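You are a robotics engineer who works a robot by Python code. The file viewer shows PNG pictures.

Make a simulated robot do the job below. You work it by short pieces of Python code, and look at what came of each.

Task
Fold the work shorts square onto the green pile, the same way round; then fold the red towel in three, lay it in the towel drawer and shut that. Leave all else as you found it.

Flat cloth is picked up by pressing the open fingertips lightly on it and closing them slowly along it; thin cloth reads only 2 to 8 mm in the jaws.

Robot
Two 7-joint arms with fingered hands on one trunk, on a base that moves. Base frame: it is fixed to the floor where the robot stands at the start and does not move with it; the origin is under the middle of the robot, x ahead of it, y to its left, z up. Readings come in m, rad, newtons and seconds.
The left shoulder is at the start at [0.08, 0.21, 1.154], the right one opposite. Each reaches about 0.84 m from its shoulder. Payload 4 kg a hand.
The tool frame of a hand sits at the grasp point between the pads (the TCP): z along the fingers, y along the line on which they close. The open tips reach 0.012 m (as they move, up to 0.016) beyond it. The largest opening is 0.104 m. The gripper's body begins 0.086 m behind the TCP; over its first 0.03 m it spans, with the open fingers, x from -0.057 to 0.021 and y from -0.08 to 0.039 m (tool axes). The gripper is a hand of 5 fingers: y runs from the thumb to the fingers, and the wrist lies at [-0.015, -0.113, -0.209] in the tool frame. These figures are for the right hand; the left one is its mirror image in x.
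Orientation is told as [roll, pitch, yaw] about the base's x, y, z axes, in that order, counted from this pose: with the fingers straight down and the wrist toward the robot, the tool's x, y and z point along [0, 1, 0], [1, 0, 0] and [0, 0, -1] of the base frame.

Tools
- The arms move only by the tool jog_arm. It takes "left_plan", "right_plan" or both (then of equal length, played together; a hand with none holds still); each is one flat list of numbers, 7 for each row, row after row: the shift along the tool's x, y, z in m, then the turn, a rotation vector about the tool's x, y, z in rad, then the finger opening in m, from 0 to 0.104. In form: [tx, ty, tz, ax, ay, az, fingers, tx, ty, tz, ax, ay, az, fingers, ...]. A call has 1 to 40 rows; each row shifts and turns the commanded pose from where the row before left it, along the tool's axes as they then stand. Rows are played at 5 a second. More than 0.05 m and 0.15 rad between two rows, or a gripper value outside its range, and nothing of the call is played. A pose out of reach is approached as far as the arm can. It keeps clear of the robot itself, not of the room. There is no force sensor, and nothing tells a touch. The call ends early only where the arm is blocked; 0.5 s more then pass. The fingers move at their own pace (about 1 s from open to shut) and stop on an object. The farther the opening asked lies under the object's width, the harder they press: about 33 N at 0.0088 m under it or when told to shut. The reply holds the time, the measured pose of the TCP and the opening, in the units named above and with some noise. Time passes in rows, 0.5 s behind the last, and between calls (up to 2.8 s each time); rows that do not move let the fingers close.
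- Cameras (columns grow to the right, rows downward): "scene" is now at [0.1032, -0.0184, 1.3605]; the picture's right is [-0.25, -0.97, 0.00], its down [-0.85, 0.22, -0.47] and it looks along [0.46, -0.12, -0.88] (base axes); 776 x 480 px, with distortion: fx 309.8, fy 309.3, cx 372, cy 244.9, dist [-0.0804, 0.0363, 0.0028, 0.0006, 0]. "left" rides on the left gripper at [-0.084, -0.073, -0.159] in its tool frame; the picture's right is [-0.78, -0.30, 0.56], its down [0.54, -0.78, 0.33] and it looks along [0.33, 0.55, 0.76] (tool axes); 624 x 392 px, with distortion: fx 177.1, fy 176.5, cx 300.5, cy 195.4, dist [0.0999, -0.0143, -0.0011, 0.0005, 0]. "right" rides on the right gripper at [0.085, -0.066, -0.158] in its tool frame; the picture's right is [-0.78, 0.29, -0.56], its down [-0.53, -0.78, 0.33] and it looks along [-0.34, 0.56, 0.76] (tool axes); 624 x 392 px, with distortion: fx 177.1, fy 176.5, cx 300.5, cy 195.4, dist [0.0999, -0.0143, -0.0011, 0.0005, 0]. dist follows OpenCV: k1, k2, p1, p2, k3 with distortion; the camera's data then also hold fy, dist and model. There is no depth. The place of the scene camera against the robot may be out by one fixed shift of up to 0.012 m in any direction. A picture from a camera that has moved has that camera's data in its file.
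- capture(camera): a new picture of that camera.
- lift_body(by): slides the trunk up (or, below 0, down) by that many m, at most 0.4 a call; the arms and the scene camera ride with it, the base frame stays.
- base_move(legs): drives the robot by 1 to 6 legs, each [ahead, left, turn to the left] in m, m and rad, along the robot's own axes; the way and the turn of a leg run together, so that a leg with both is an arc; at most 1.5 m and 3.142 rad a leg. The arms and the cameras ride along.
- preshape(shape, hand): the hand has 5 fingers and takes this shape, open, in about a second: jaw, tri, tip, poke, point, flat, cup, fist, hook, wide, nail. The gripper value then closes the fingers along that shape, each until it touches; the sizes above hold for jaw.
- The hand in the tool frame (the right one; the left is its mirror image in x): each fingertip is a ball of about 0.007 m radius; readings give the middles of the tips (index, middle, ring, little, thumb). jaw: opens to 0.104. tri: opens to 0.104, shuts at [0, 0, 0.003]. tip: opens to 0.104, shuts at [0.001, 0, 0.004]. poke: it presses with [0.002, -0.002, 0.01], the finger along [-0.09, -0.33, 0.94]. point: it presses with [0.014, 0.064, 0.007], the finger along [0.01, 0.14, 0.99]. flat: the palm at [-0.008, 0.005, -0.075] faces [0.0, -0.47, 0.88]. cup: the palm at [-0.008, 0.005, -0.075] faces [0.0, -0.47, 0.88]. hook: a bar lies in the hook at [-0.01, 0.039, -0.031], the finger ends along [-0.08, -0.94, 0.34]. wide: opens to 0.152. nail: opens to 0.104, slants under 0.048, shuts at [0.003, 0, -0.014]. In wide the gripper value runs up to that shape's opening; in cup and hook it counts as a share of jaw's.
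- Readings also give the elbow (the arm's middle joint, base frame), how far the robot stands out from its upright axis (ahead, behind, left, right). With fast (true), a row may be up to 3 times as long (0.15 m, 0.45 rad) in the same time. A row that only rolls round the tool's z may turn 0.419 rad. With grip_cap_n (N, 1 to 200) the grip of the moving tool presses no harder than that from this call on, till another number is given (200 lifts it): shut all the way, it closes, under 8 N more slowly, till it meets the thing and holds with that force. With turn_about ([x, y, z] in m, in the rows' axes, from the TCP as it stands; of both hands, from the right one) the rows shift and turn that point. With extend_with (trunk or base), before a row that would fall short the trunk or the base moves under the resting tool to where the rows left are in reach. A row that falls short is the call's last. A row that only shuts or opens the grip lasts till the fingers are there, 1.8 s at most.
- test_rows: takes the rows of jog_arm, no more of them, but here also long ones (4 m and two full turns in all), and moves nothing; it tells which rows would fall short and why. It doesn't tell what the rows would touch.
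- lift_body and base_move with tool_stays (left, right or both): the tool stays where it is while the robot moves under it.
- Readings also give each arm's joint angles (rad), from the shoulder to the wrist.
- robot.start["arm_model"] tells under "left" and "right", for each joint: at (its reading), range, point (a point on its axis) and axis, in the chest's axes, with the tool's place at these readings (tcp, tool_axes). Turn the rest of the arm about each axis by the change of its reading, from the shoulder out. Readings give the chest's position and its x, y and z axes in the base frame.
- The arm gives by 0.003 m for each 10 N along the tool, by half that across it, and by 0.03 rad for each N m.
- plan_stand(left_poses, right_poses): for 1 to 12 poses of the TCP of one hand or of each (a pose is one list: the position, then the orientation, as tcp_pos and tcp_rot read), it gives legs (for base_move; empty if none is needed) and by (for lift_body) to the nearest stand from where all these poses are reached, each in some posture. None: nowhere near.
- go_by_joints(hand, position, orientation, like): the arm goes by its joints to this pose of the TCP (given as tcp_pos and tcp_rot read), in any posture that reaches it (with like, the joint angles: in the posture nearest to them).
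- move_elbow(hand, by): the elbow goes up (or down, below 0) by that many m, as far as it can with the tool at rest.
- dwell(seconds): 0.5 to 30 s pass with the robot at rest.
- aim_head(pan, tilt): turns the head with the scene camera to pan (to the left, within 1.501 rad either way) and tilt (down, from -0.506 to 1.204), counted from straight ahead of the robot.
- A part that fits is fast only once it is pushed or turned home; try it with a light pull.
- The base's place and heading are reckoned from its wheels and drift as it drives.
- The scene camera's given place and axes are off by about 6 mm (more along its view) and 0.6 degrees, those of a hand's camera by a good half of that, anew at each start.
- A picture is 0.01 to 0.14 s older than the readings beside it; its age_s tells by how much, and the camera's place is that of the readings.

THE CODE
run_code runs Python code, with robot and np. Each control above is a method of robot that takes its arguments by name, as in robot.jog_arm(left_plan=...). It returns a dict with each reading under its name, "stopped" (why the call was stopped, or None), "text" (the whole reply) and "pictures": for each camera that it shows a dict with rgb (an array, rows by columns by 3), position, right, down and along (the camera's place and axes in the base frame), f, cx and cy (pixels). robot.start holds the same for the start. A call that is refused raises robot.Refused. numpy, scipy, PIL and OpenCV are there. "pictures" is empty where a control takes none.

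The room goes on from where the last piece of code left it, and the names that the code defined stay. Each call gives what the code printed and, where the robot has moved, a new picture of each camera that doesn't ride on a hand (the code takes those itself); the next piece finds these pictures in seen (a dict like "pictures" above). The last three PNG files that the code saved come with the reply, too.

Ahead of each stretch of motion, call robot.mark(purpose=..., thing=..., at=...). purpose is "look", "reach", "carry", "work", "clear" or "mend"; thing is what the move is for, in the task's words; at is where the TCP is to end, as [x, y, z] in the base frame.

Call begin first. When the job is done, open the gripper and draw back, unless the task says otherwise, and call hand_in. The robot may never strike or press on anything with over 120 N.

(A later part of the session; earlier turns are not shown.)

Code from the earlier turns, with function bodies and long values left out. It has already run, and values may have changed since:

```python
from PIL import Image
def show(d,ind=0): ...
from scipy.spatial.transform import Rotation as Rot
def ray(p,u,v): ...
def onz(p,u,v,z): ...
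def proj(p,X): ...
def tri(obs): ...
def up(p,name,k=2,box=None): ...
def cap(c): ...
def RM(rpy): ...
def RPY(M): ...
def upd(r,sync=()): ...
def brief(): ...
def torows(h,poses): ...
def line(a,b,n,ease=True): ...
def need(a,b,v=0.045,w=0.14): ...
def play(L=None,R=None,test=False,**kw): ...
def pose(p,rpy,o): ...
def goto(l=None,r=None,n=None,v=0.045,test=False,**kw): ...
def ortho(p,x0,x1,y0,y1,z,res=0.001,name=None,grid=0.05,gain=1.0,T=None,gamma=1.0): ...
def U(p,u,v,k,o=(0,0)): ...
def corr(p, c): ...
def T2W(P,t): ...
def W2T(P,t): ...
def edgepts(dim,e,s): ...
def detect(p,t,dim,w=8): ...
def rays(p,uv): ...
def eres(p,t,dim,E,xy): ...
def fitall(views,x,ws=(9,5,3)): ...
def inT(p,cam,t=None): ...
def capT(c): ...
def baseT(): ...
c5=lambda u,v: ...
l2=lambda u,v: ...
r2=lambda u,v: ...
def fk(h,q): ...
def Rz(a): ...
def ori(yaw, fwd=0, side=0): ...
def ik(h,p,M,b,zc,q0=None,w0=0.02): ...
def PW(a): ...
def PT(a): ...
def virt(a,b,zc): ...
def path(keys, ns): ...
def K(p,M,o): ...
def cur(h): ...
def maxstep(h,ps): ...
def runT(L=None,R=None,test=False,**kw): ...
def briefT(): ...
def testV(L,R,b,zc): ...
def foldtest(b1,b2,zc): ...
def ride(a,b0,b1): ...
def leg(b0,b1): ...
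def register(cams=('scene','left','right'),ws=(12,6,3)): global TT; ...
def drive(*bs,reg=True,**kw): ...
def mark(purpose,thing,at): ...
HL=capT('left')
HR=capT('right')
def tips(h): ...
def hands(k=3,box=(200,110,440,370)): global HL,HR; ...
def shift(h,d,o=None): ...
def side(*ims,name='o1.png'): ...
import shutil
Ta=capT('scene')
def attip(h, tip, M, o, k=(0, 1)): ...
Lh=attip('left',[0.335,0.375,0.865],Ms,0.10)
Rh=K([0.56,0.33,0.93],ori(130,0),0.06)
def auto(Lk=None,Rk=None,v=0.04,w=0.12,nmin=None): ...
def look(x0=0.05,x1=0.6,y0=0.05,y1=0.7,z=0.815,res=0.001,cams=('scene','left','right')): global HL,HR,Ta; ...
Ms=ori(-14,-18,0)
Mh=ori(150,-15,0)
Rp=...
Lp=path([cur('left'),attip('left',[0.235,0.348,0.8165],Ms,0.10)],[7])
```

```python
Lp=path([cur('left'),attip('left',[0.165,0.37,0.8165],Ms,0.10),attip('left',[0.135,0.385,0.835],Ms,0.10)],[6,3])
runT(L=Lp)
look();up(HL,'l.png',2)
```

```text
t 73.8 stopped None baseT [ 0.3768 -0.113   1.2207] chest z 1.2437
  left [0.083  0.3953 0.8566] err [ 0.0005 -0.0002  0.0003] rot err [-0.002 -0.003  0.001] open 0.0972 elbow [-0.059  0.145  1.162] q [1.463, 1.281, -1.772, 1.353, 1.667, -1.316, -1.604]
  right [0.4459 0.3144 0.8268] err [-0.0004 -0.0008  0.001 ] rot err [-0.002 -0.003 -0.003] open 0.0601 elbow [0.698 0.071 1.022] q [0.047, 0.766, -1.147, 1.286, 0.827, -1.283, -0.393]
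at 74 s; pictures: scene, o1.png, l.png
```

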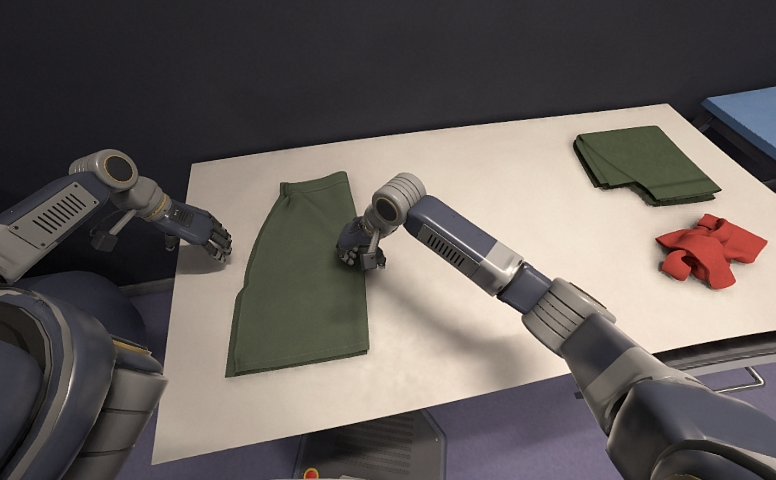

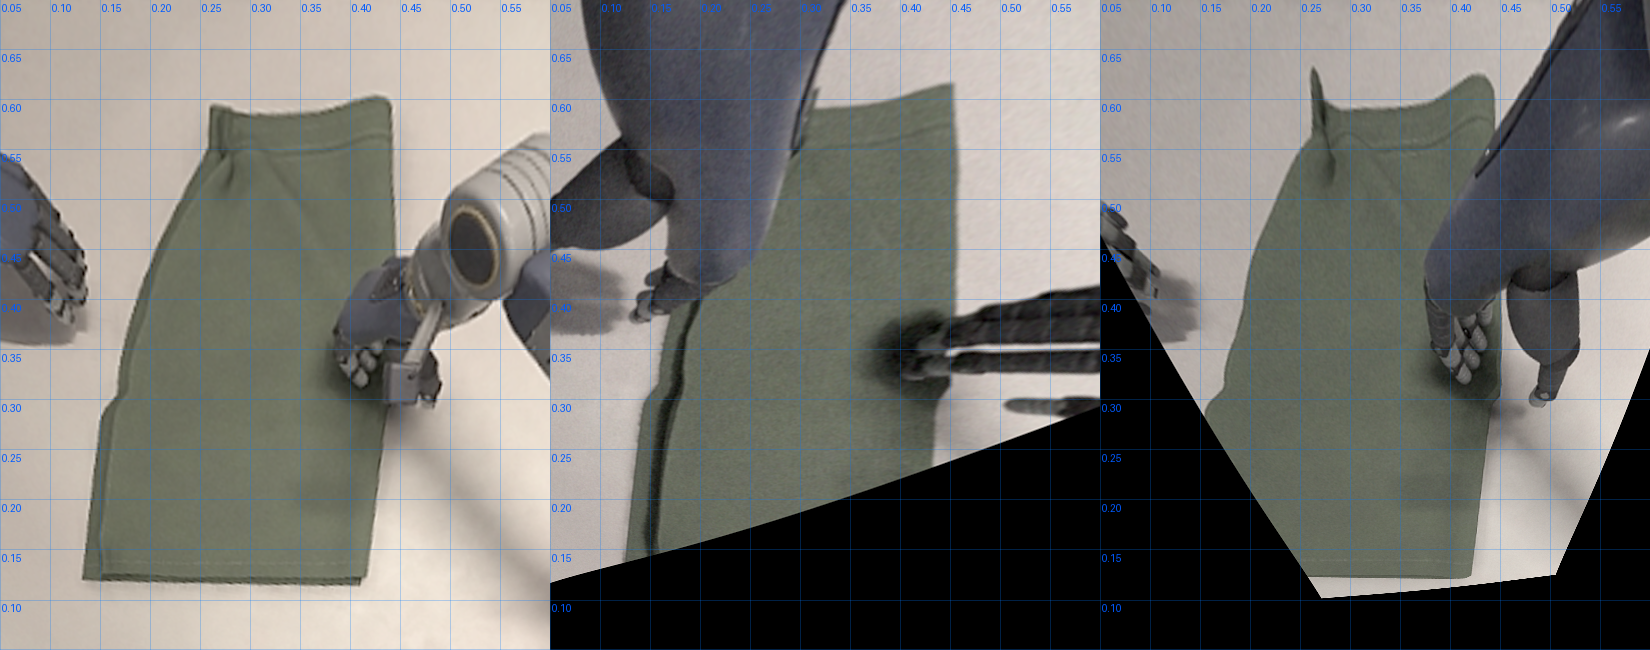

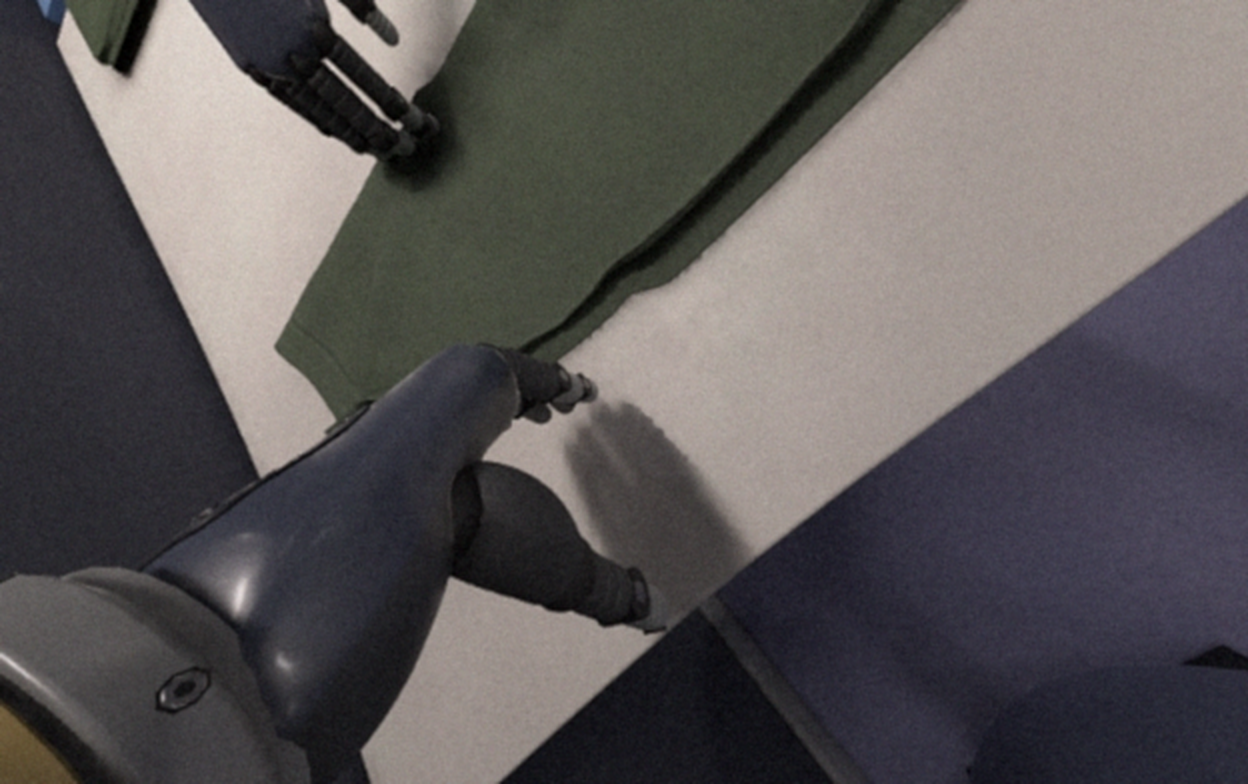

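```python
mark('mend','work shorts',[0.19,0.57,0.84])
Ms2=ori(5,-12,6)
Lp,_=auto([attip('left',[0.22,0.47,0.875],Ms2,0.09),attip('left',[0.305,0.562,0.85],Ms2,0.08),attip('left',[0.298,0.565,0.8165],Ms2,0.08),attip('left',[0.255,0.565,0.8145],Ms2,0.08),attip('left',[0.235,0.567,0.85],Ms2,0.07)],None,nmin=[4,4,3,4,3])
runT(L=Lp,test=True);runT(L=Lp)
look(0.1,0.55,0.35,0.7,res=0.0008)
b=[0.345,-0.11,np.pi/2]
for ps,ph in ((15,5),(20,8),(25,5),(30,5),(25,10),(35,3)):
    print(ps,ph)
    testV([K([0.2,0.45,0.95],ori(60),0.05),K([0.287,0.565,0.815],ori(90-ps,-8,-ph),0.05)],[K([0.5,0.45,0.95],ori(120),0.05),K([0.412,0.565,0.815],ori(90+ps,-8,ph),0.05)],b,1.2437)
```

```text
(np.float64(0.0425), np.float64(0.116)) None
every row is in reach
left fingertips at the last pose, as now bent (base frame): [[-0.519, 0.707, 0.847], [-0.518, 0.724, 0.848], [-0.519, 0.741, 0.853], [-0.519, 0.754, 0.873], [-0.627, 0.697, 0.872]]
t 77.9 stopped None baseT [ 0.3768 -0.113   1.2207] chest z 1.2425
  left [0.1943 0.5609 0.8623] err [-0.0003  0.0004  0.0001] rot err [-0.004  0.001  0.002] open 0.0674 elbow [0.037 0.263 1.147] q [0.923, 1.248, -1.532, 0.801, 1.73, -1.169, -1.412]
  right [0.446  0.3146 0.8267] err [-0.0003 -0.0007  0.0009] rot err [-0.002 -0.003 -0.001] open 0.0604 elbow [0.698 0.071 1.021] q [0.047, 0.768, -1.145, 1.292, 0.827, -1.286, -0.389]
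15 5
every row is in reach

20 8
every row is in reach

25 5
every row is in reach

30 5
every row is in reach

25 10
every row is in reach

35 3
every row is in reach
at 78 s; pictures: scene, o1.png
```

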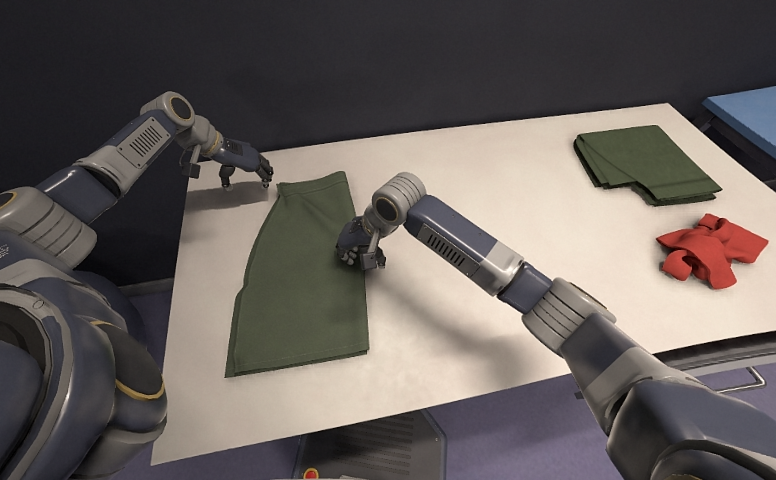

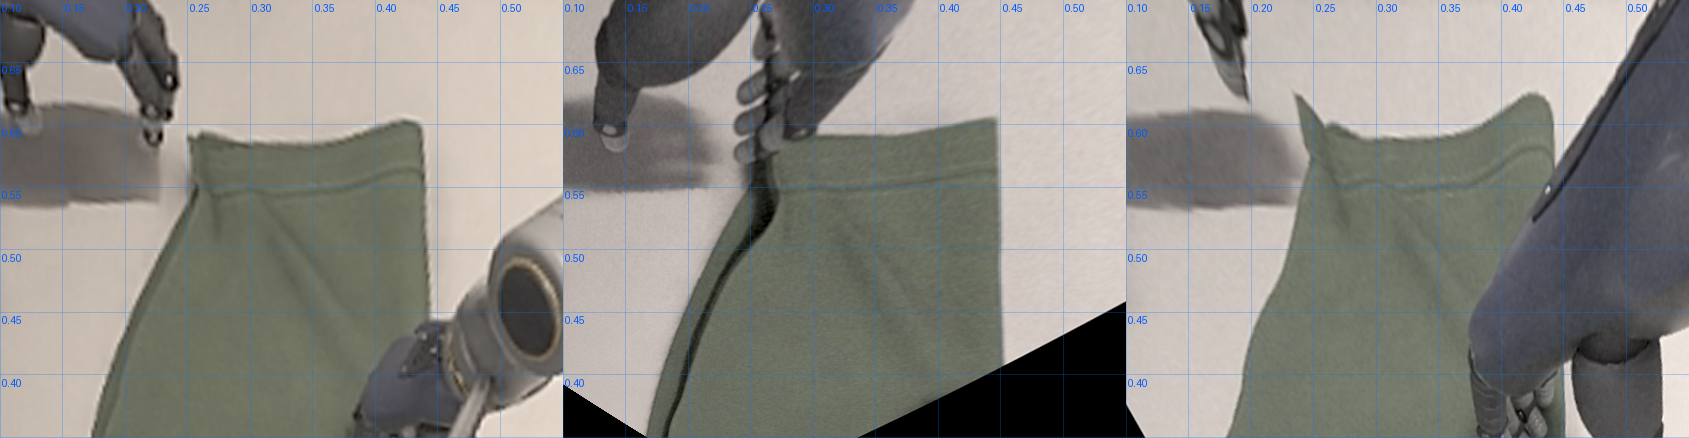

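```python
mark('reach','work shorts',[0.405,0.575,0.87])
ML=ori(78,-5,-15);MR=ori(102,-5,15)
Lp,Rp=auto([K([0.235,0.555,0.885],ori(55,-5,-10),0.055)],[K([0.45,0.43,0.89],ori(115,-5,10),0.055)])
runT(Lp,Rp)
drive([0.345,-0.11,90],reg=False,tool_stays='both');briefT()
upd(robot.aim_head(pan=0.0,tilt=1.0));register()
Lp,Rp=auto([K([0.293,0.572,0.872],ML,0.055)],[K([0.41,0.572,0.872],MR,0.055)])
runT(Lp,Rp,test=True)
```

```text
t 80.4 stopped None baseT [ 0.3768 -0.113   1.2207] chest z 1.244
  left [0.2351 0.5551 0.8851] err [0.0001 0.0001 0.0001] rot err [-0.     0.002  0.001] open 0.0559 elbow [0.007 0.237 1.148] q [1.065, 1.243, -1.604, 1.082, 1.616, -0.885, -0.291]
  right [0.45   0.4293 0.8913] err [ 0.     -0.0007  0.0013] rot err [-0.001 -0.004 -0.003] open 0.0551 elbow [0.683 0.104 1.047] q [-0.059, 0.895, -0.887, 1.086, 0.784, -1.143, 0.082]
legs [[-0.003, 0.032, 0.35]] stopped None odo baseT [ 0.3488 -0.1062  1.5927]
t 84.0 stopped None baseT [ 0.3488 -0.1062  1.5927] chest z 1.2434
  left [0.2217 0.5524 0.8851] err [0. 0. 0.] rot err [0. 0. 0.] open 0.0559 elbow [0.01  0.226 1.154] q [0.353, 1.271, -1.52, 0.696, 1.682, -0.883, -0.339]
  right [0.4382 0.4311 0.8909] err [0. 0. 0.] rot err [0. 0. 0.] open 0.055 elbow [0.652 0.115 0.996] q [0.546, 0.642, -0.897, 1.494, 0.665, -1.325, 0.045]
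register: change [-0.002  -0.0056  0.0146] n [[32, 0, 57, 25], [0, 0, 18, 1], [0, 0, 24, 6]] med 0.168
baseT [ 0.3496 -0.1058  1.5781] 90.4
(np.float64(0.0191), np.float64(0.121)) (np.float64(0.0438), np.float64(0.077))
every row is in reach
left fingertips at the last pose, as now bent (base frame): [[-0.474, 0.753, 0.867], [-0.49, 0.755, 0.862], [-0.506, 0.758, 0.862], [-0.524, 0.763, 0.869], [-0.49, 0.684, 0.872]]
right fingertips at the last pose, as now bent (base frame): [[-0.385, 0.759, 0.867], [-0.369, 0.764, 0.863], [-0.353, 0.769, 0.862], [-0.336, 0.776, 0.87], [-0.36, 0.694, 0.872]]
at 85 s; pictures: scene
```

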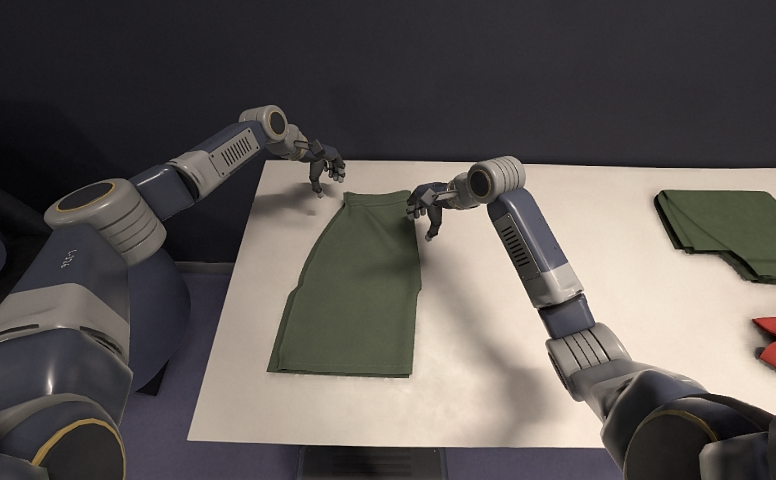

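```python
ML=ori(78,-5,-17);MR=ori(102,-5,17)
look(0.05,0.6,0.05,0.7,z=0.812,cams=('scene',));shutil.copy('o1.png','o2.png')
Lp,Rp=auto([K([0.287,0.570,0.868],ML,0.055)],[K([0.414,0.572,0.868],MR,0.055)])
runT(Lp,Rp)
look(0.15,0.55,0.4,0.7,z=0.812,res=0.0007);hands(2,(130,20,500,390));print(tips('left'),tips('right'))
```

```text
t 87.3 stopped None baseT [ 0.3496 -0.1058  1.5781] chest z 1.2434
  left [0.2866 0.5698 0.8678] err [-0.0004 -0.0002 -0.0002] rot err [ 0.002 -0.     0.002] open 0.0559 elbow [0.041 0.24  1.148] q [0.264, 1.246, -1.597, 0.721, 1.499, -0.698, 0.307]
  right [0.413  0.5725 0.8682] err [-0.001   0.0005  0.0002] rot err [0.004 0.001 0.001] open 0.0548 elbow [0.605 0.207 1.061] q [0.157, 0.967, -0.703, 0.728, 0.791, -0.981, 0.126]
[[0.3002 0.6029 0.8623]
 [0.2843 0.6052 0.8575]
 [0.2685 0.6089 0.8564]
 [0.2508 0.6164 0.8629]
 [0.2794 0.5339 0.8683]] [[0.3995 0.6037 0.8634]
 [0.4149 0.6075 0.8585]
 [0.4312 0.6111 0.8572]
 [0.4491 0.6182 0.8641]
 [0.4195 0.5376 0.8681]]
at 87 s; pictures: scene, o2.png, o1.png, h.png
```

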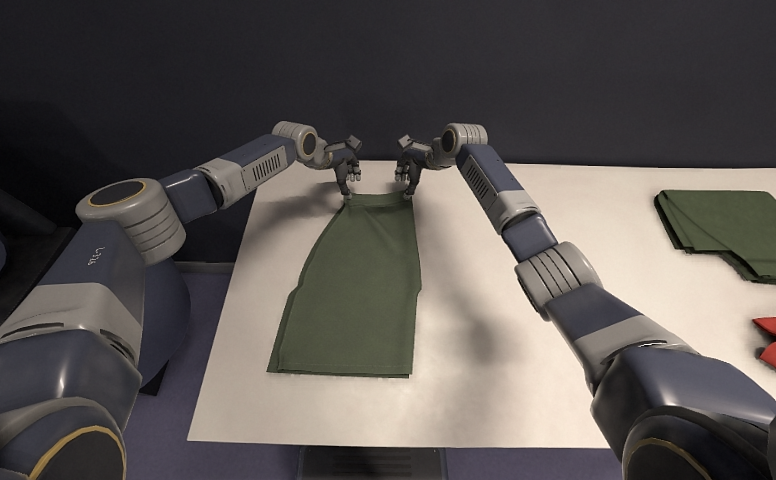

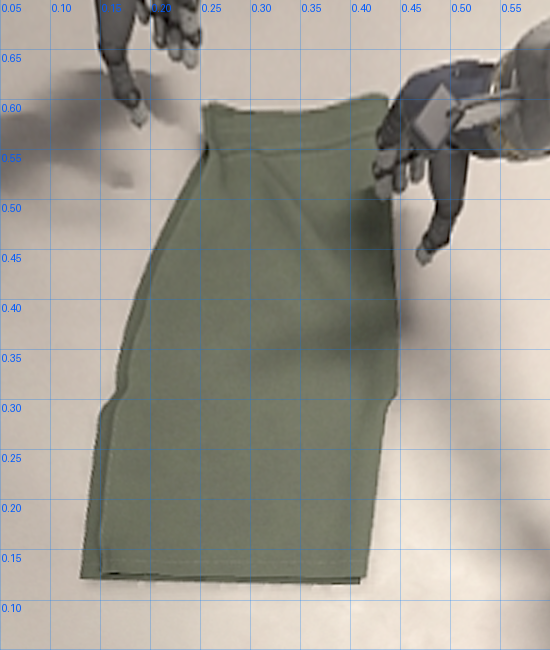

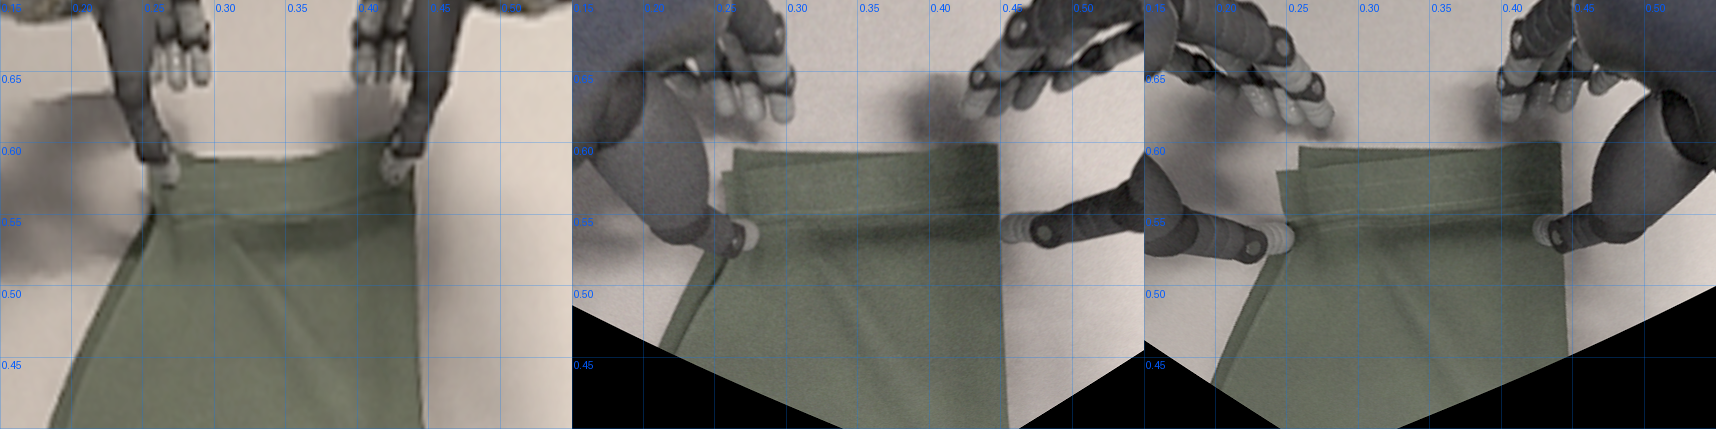

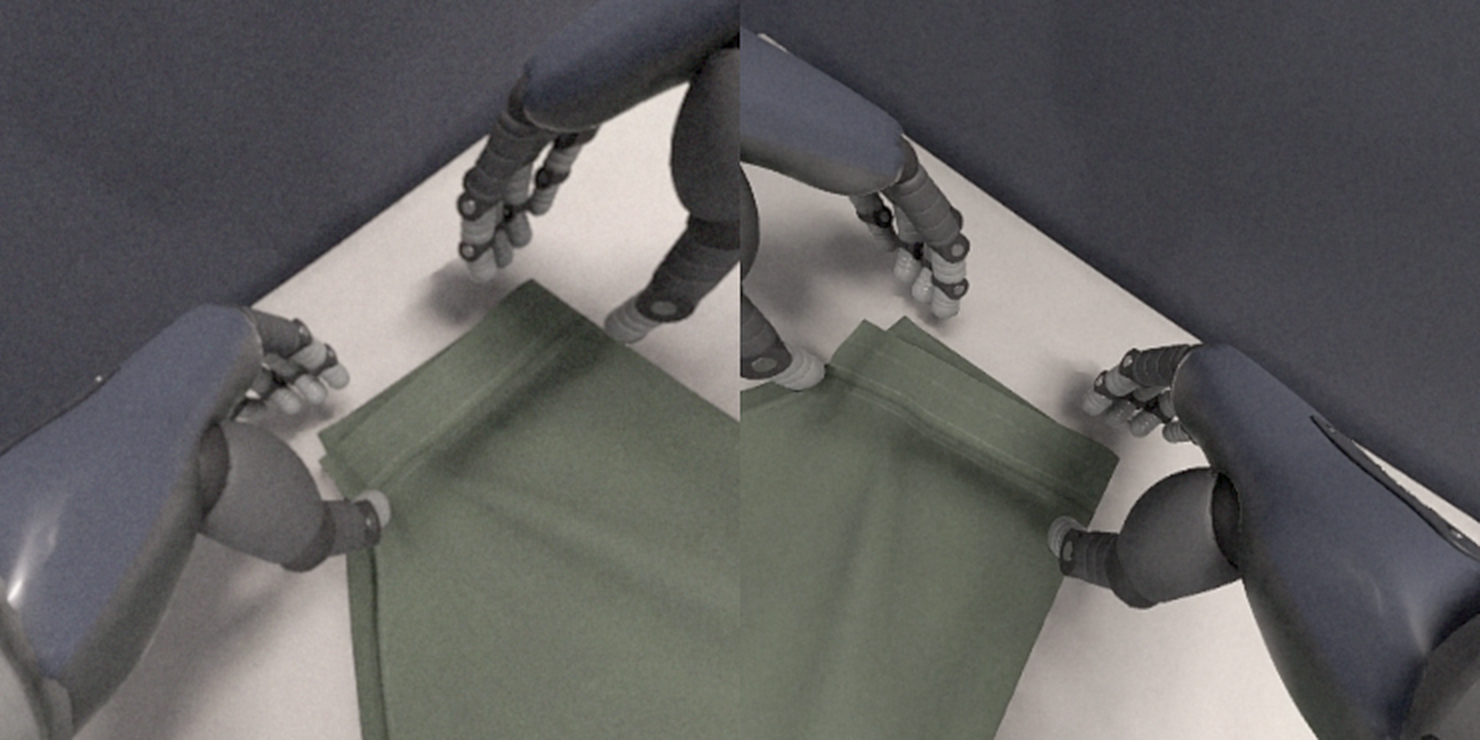

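```python
mark('reach','work shorts',[0.412,0.574,0.816])
ML=ori(80,-2,-15);MR=ori(100,-2,15)
GL=K([0.294,0.571,0.8145],ML,0.055);GR=K([0.413,0.574,0.8145],MR,0.055)
Lp,Rp=auto([K(GL[0]+[0,0,0.015],ML,0.055),GL],[K(GR[0]+[0,0,0.015],MR,0.055),GR],nmin=[3,3])
runT(Lp,Rp);print(tips('left'),tips('right'));hands()
```

```text
t 89.0 stopped None baseT [ 0.3496 -0.1058  1.5781] chest z 1.2436
  left [0.2933 0.571  0.816 ] err [-0.0007 -0.      0.0015] rot err [-0.003 -0.002  0.006] open 0.0558 elbow [0.058 0.235 1.126] q [0.206, 1.161, -1.66, 0.644, 1.429, -0.529, 0.365]
  right [0.4118 0.5746 0.8173] err [-0.0012  0.0006  0.0028] rot err [-0.001  0.003 -0.004] open 0.0548 elbow [0.598 0.197 1.046] q [0.133, 0.902, -0.744, 0.651, 0.759, -0.787, 0.124]
[[0.3058 0.6048 0.8124]
 [0.2897 0.6069 0.808 ]
 [0.2739 0.6103 0.8079]
 [0.2561 0.6166 0.8149]
 [0.2872 0.5349 0.8143]] [[0.3994 0.6064 0.8143]
 [0.4155 0.6093 0.81  ]
 [0.4314 0.6132 0.8092]
 [0.4493 0.6193 0.8169]
 [0.4173 0.5396 0.8152]]
at 89 s; pictures: scene, h.png
```

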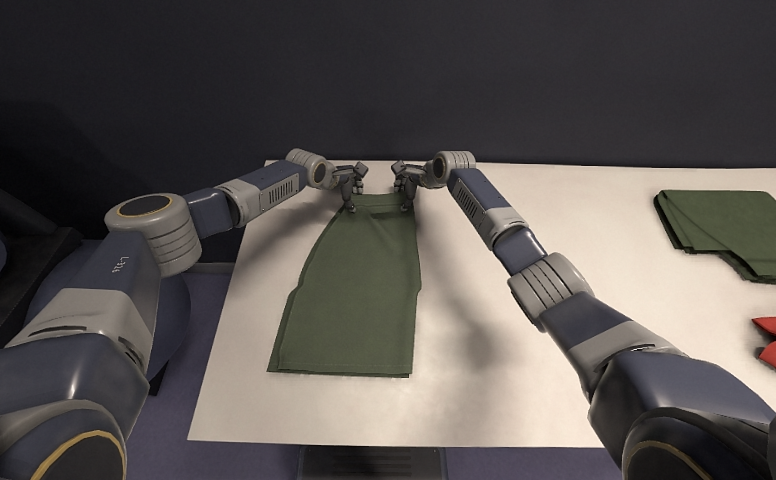

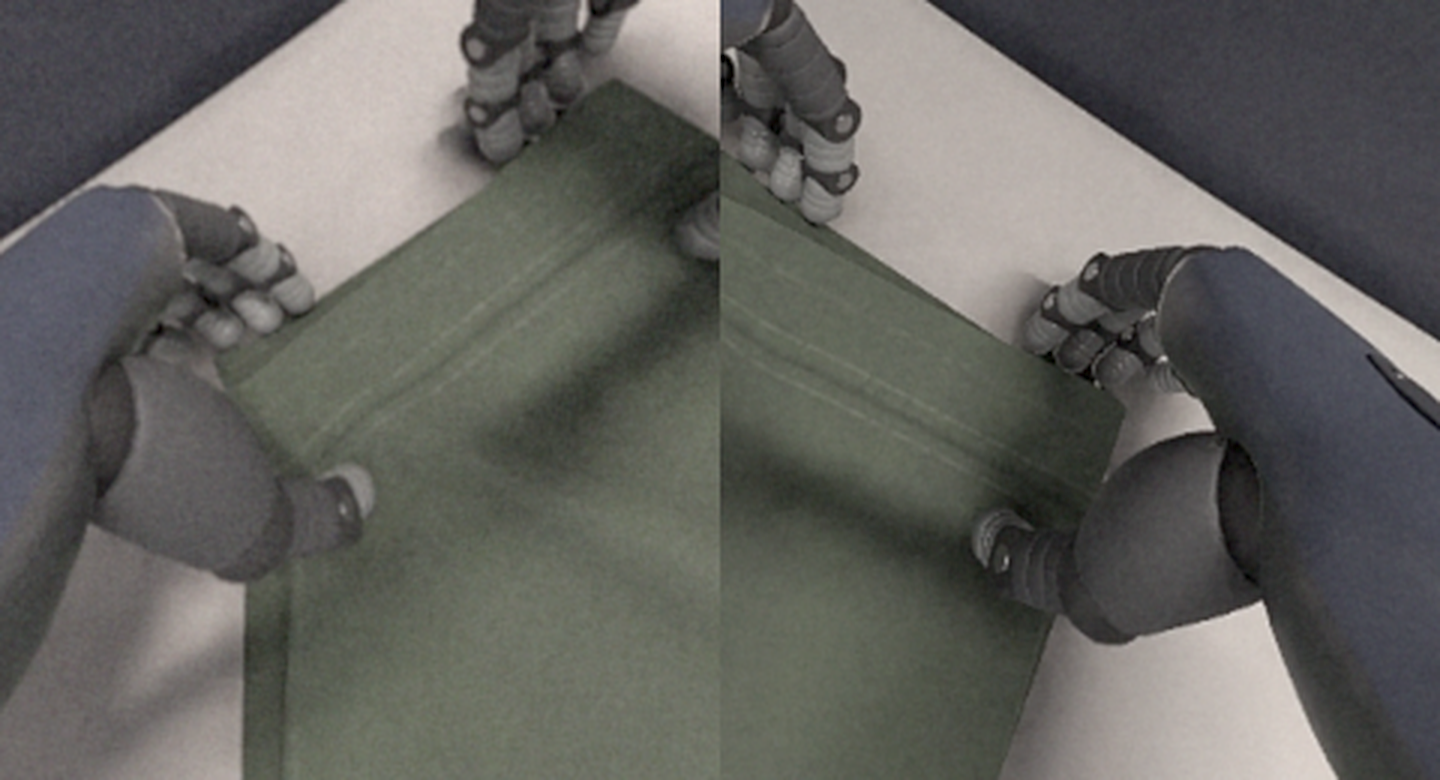

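```python
mark('work','work shorts',[0.417,0.55,0.815])
L1=K([0.2935,0.569,0.8125],ori(80,-3,-14),0.051);R1=K([0.4135,0.572,0.813],ori(100,-4,14),0.051)
L2=K([0.290,0.547,0.8115],ori(80,-3,-12),0.0);R2=K([0.417,0.550,0.812],ori(100,-4,12),0.0)
runT([L1]+line(L1,L2,11,False)+[L2],[R1]+line(R1,R2,11,False)+[R2]);print(tips('left'),tips('right'));hands()
```

```text
t 92.1 stopped None baseT [ 0.3496 -0.1058  1.5781] chest z 1.2428
  left [0.2891 0.5476 0.8129] err [-0.0009  0.0006  0.0014] rot err [-0.001  0.003  0.   ] open 0.0043 elbow [0.042 0.237 1.139] q [0.264, 1.203, -1.792, 0.805, 1.276, -0.546, 0.614]
  right [0.4152 0.5518 0.8158] err [-0.0018  0.0018  0.0038] rot err [-0.004  0.006  0.001] open 0.0079 elbow [0.607 0.183 1.034] q [0.18, 0.846, -0.787, 0.799, 0.642, -0.878, 0.236]
[[0.2991 0.5512 0.8136]
 [0.2813 0.5553 0.8098]
 [0.2639 0.5571 0.8085]
 [0.2466 0.5637 0.8153]
 [0.2903 0.56   0.8183]] [[0.4052 0.5631 0.8129]
 [0.4244 0.5623 0.81  ]
 [0.4407 0.5648 0.8079]
 [0.4572 0.5688 0.8182]
 [0.4134 0.5566 0.8185]]
at 92 s; pictures: scene, h.png
```

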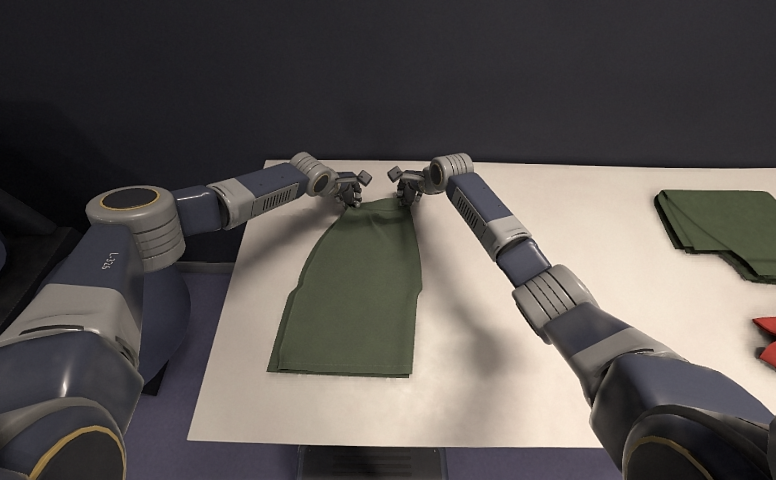

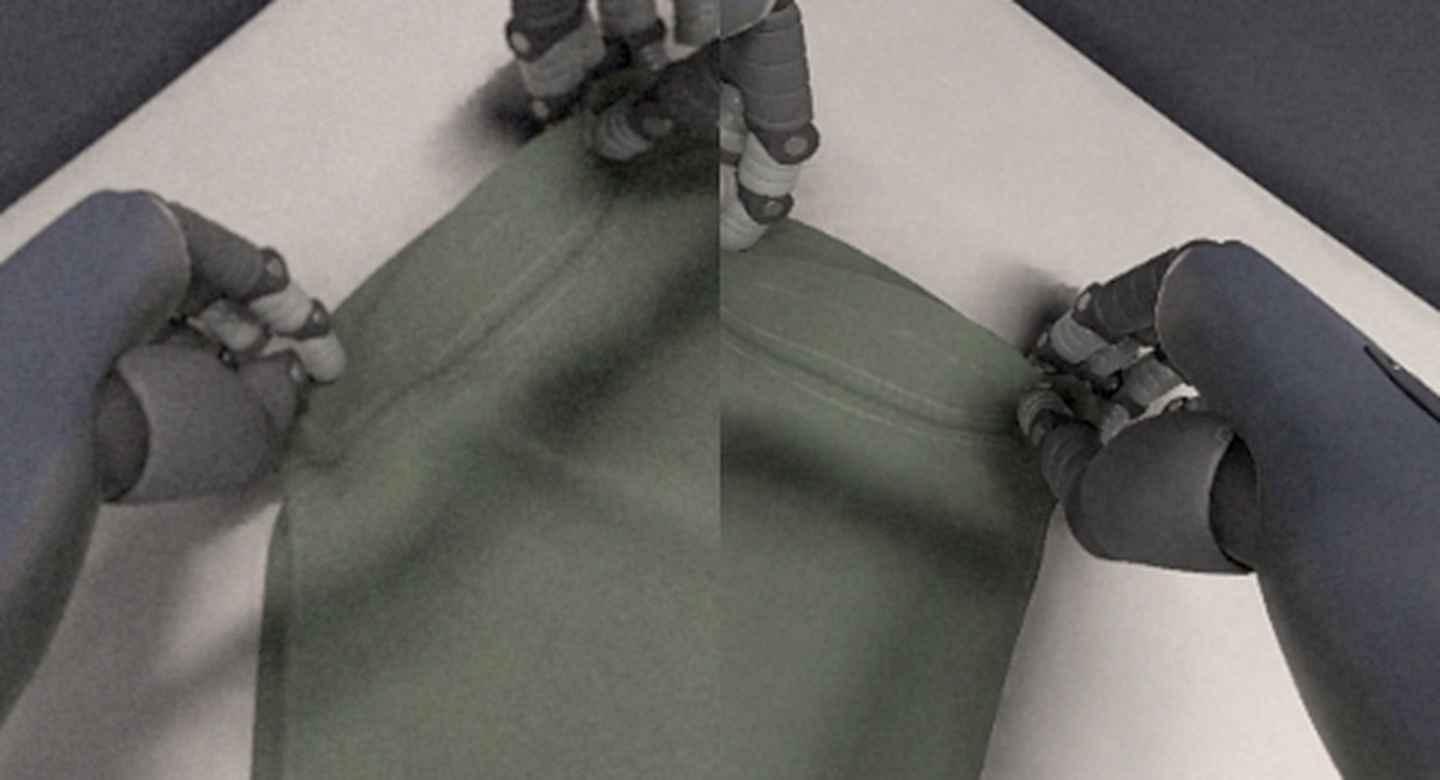

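```python
mark('mend','work shorts',[0.305,0.58,0.84])
Lp,Rp=auto([K([0.291,0.552,0.835],ori(80,-5,-12),0.02),K([0.298,0.585,0.842],ori(80,-14,-12),0.06)],[K([0.417,0.553,0.83],ori(100,-4,12),0),K([0.417,0.553,0.855],ori(100,0,14),0)],nmin=[3,4])
runT(Lp,Rp);hands(2,(130,20,500,390));look(0.15,0.55,0.4,0.7,z=0.815,res=0.0007)
```

```text
t 94.8 stopped None baseT [ 0.3496 -0.1058  1.5781] chest z 1.2428
  left [0.2973 0.5843 0.8421] err [-0.0007 -0.0007  0.0001] rot err [0.    0.001 0.002] open 0.0587 elbow [0.136 0.257 1.151] q [-0.077, 1.264, -1.511, 0.182, 1.63, -0.86, 0.089]
  right [0.416  0.5538 0.8564] err [-0.001   0.0008  0.0014] rot err [-0.002  0.002 -0.   ] open 0.002 elbow [0.618 0.174 1.028] q [0.243, 0.822, -0.77, 0.962, 0.623, -0.927, 0.253]
at 95 s; pictures: scene, h.png, o1.png
```

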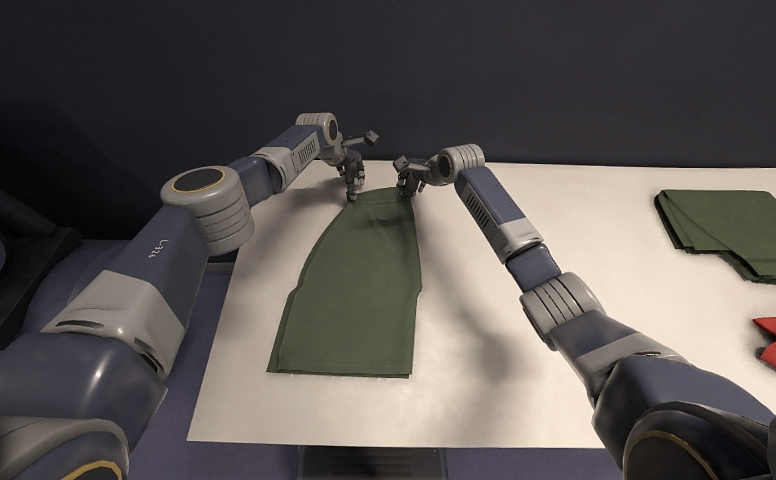

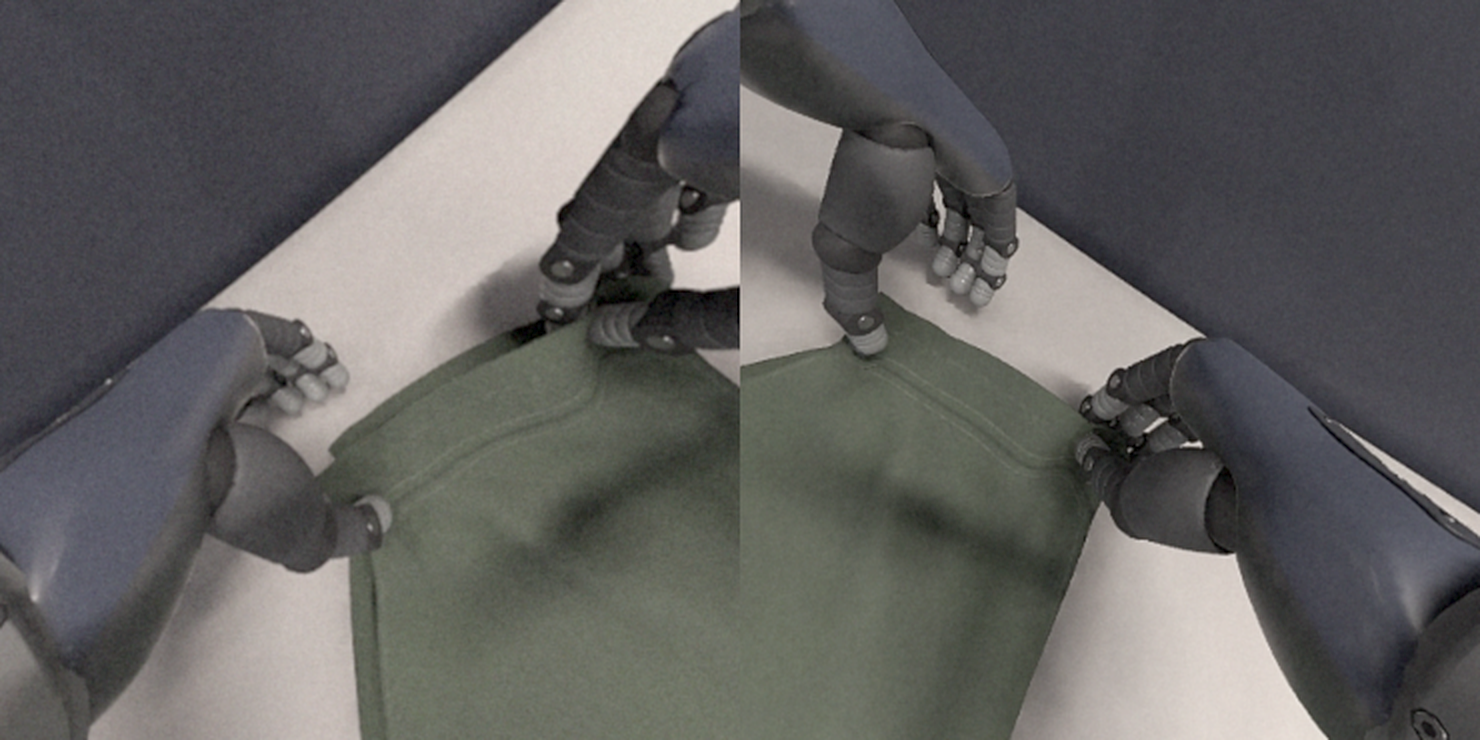

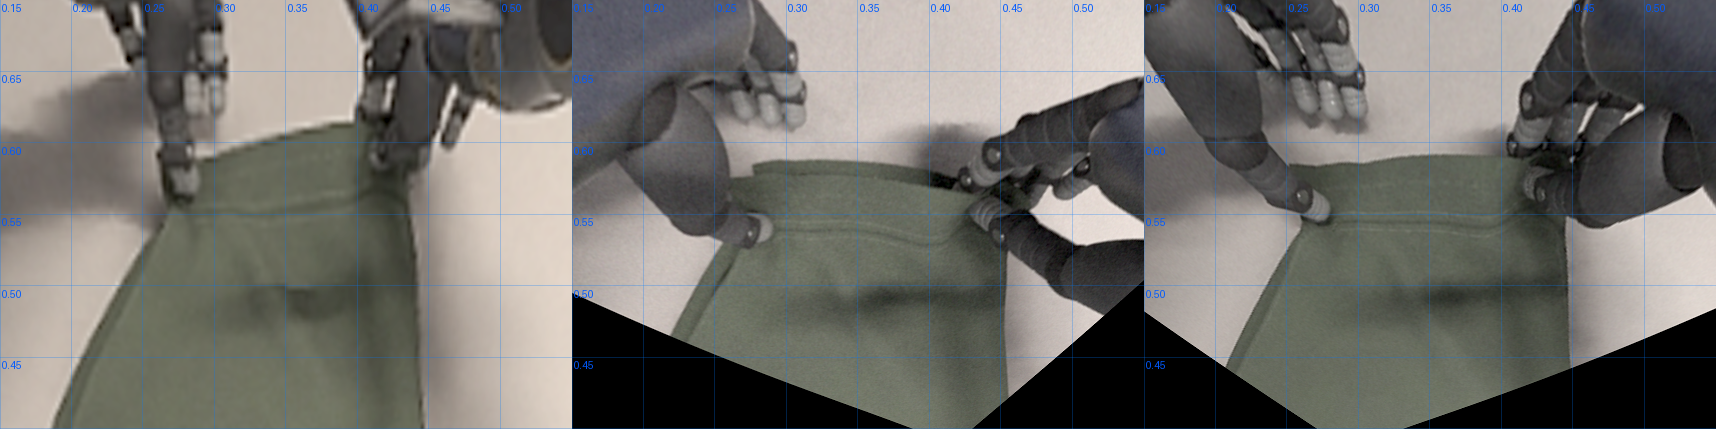

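```python
Lp,Rp=auto([K([0.305,0.59,0.835],ori(82,-16,-8),0.06)],[K([0.419,0.545,0.892],ori(102,4,18),0)],nmin=[4])
runT(Lp,Rp);look(0.15,0.55,0.4,0.7,z=0.815,res=0.0007)
def gam(p,box,k,name=None,g=0.6):
    I=Image.fromarray(p['rgb']).crop(box);I=I.resize((int(I.width*k),int(I.height*k)),Image.LANCZOS);I=Image.fromarray((255*(np.array(I)/255.)**g).astype(np.uint8))
    if name:I.save(name)
    return I
side(gam(HL,(250,120,490,320),4),gam(HR,(130,110,370,310),4),name='h.png');gam(Ta,(310,130,460,250),7,'c.png')
```

```text
!! time_s: 95.8
left_tcp_pos: [-0.4777, 0.7342, 0.8387]
left_tcp_rot: [-0.18, 0.262, 1.482]
left_opening: 0.0587
left_shape: jaw
left_fingertips: [[-0.0063, 0.0371, 0.0045], [0.0103, 0.0371, 0.0039], [0.0278, 0.0373, -0.0008], [0.0424, 0.0401, -0.0114], [0.0, -0.0382, 0.0033]]
left_joint angles: [-0.173, 1.271, -1.492, 0.035, 1.646, -0.88, 0.042]
left_elbow: [-0.592, 0.396, 1.153]
left hand out of reach, approached as far as the arm can: row 3 (row 3: joint 4 at its end (1 is at the shoulder); short by 0.005 m and 0.035 rad)
right_tcp_pos: [-0.3585, 0.7031, 0.8868]
right_tcp_rot: [0.304, -0.061, 1.845]
right_opening: 0.002
right_shape: jaw
right_fingertips: [[0.0082, 0.0135, 0.0051], [-0.0122, 0.0056, 0.0034], [-0.0281, 0.0043, -0.0003], [-0.0431, 0.0063, -0.0121], [0.002, 0.004, -0.001]]
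right_joint angles: [0.321, 0.792, -0.777, 1.089, 0.691, -0.948, 0.208]
right_elbow: [-0.117, 0.335, 1.022]
left joints allow a turn about the tool's z of: [0.0, -0.175]
right joints allow a turn about the tool's z of: [1.745, -1.047]
trunk travel left (down, up): [-0.619, 0.221]
robot x, y, heading: [-0.3807, 0.0479, 1.648]
stands out: [0.77, 0.27, 0.28, 0.36]
chest position: [-0.3836, 0.05, 1.2432]
chest axes: [[-0.077, 0.997, -0.0036], [-0.997, -0.077, 0.0001], [-0.0001, 0.0036, 1.0]]
head pan, tilt: [0.0, 1.0]
t 95.8 stopped None baseT [ 0.3496 -0.1058  1.5781] chest z 1.2432
  left [0.3007 0.5856 0.8387] err [-0.0043 -0.0044  0.0037] rot err [-0.014 -0.035  0.021] open 0.0587 elbow [0.163 0.256 1.153] q [-0.173, 1.271, -1.492, 0.035, 1.646, -0.88, 0.042]
  right [0.4175 0.5462 0.8868] err [-0.0015  0.0012 -0.0052] rot err [ 0.007 -0.01   0.008] open 0.002 elbow [0.633 0.162 1.022] q [0.321, 0.792, -0.777, 1.089, 0.691, -0.948, 0.208]
at 96 s; pictures: scene, o1.png, h.png, c.png
```

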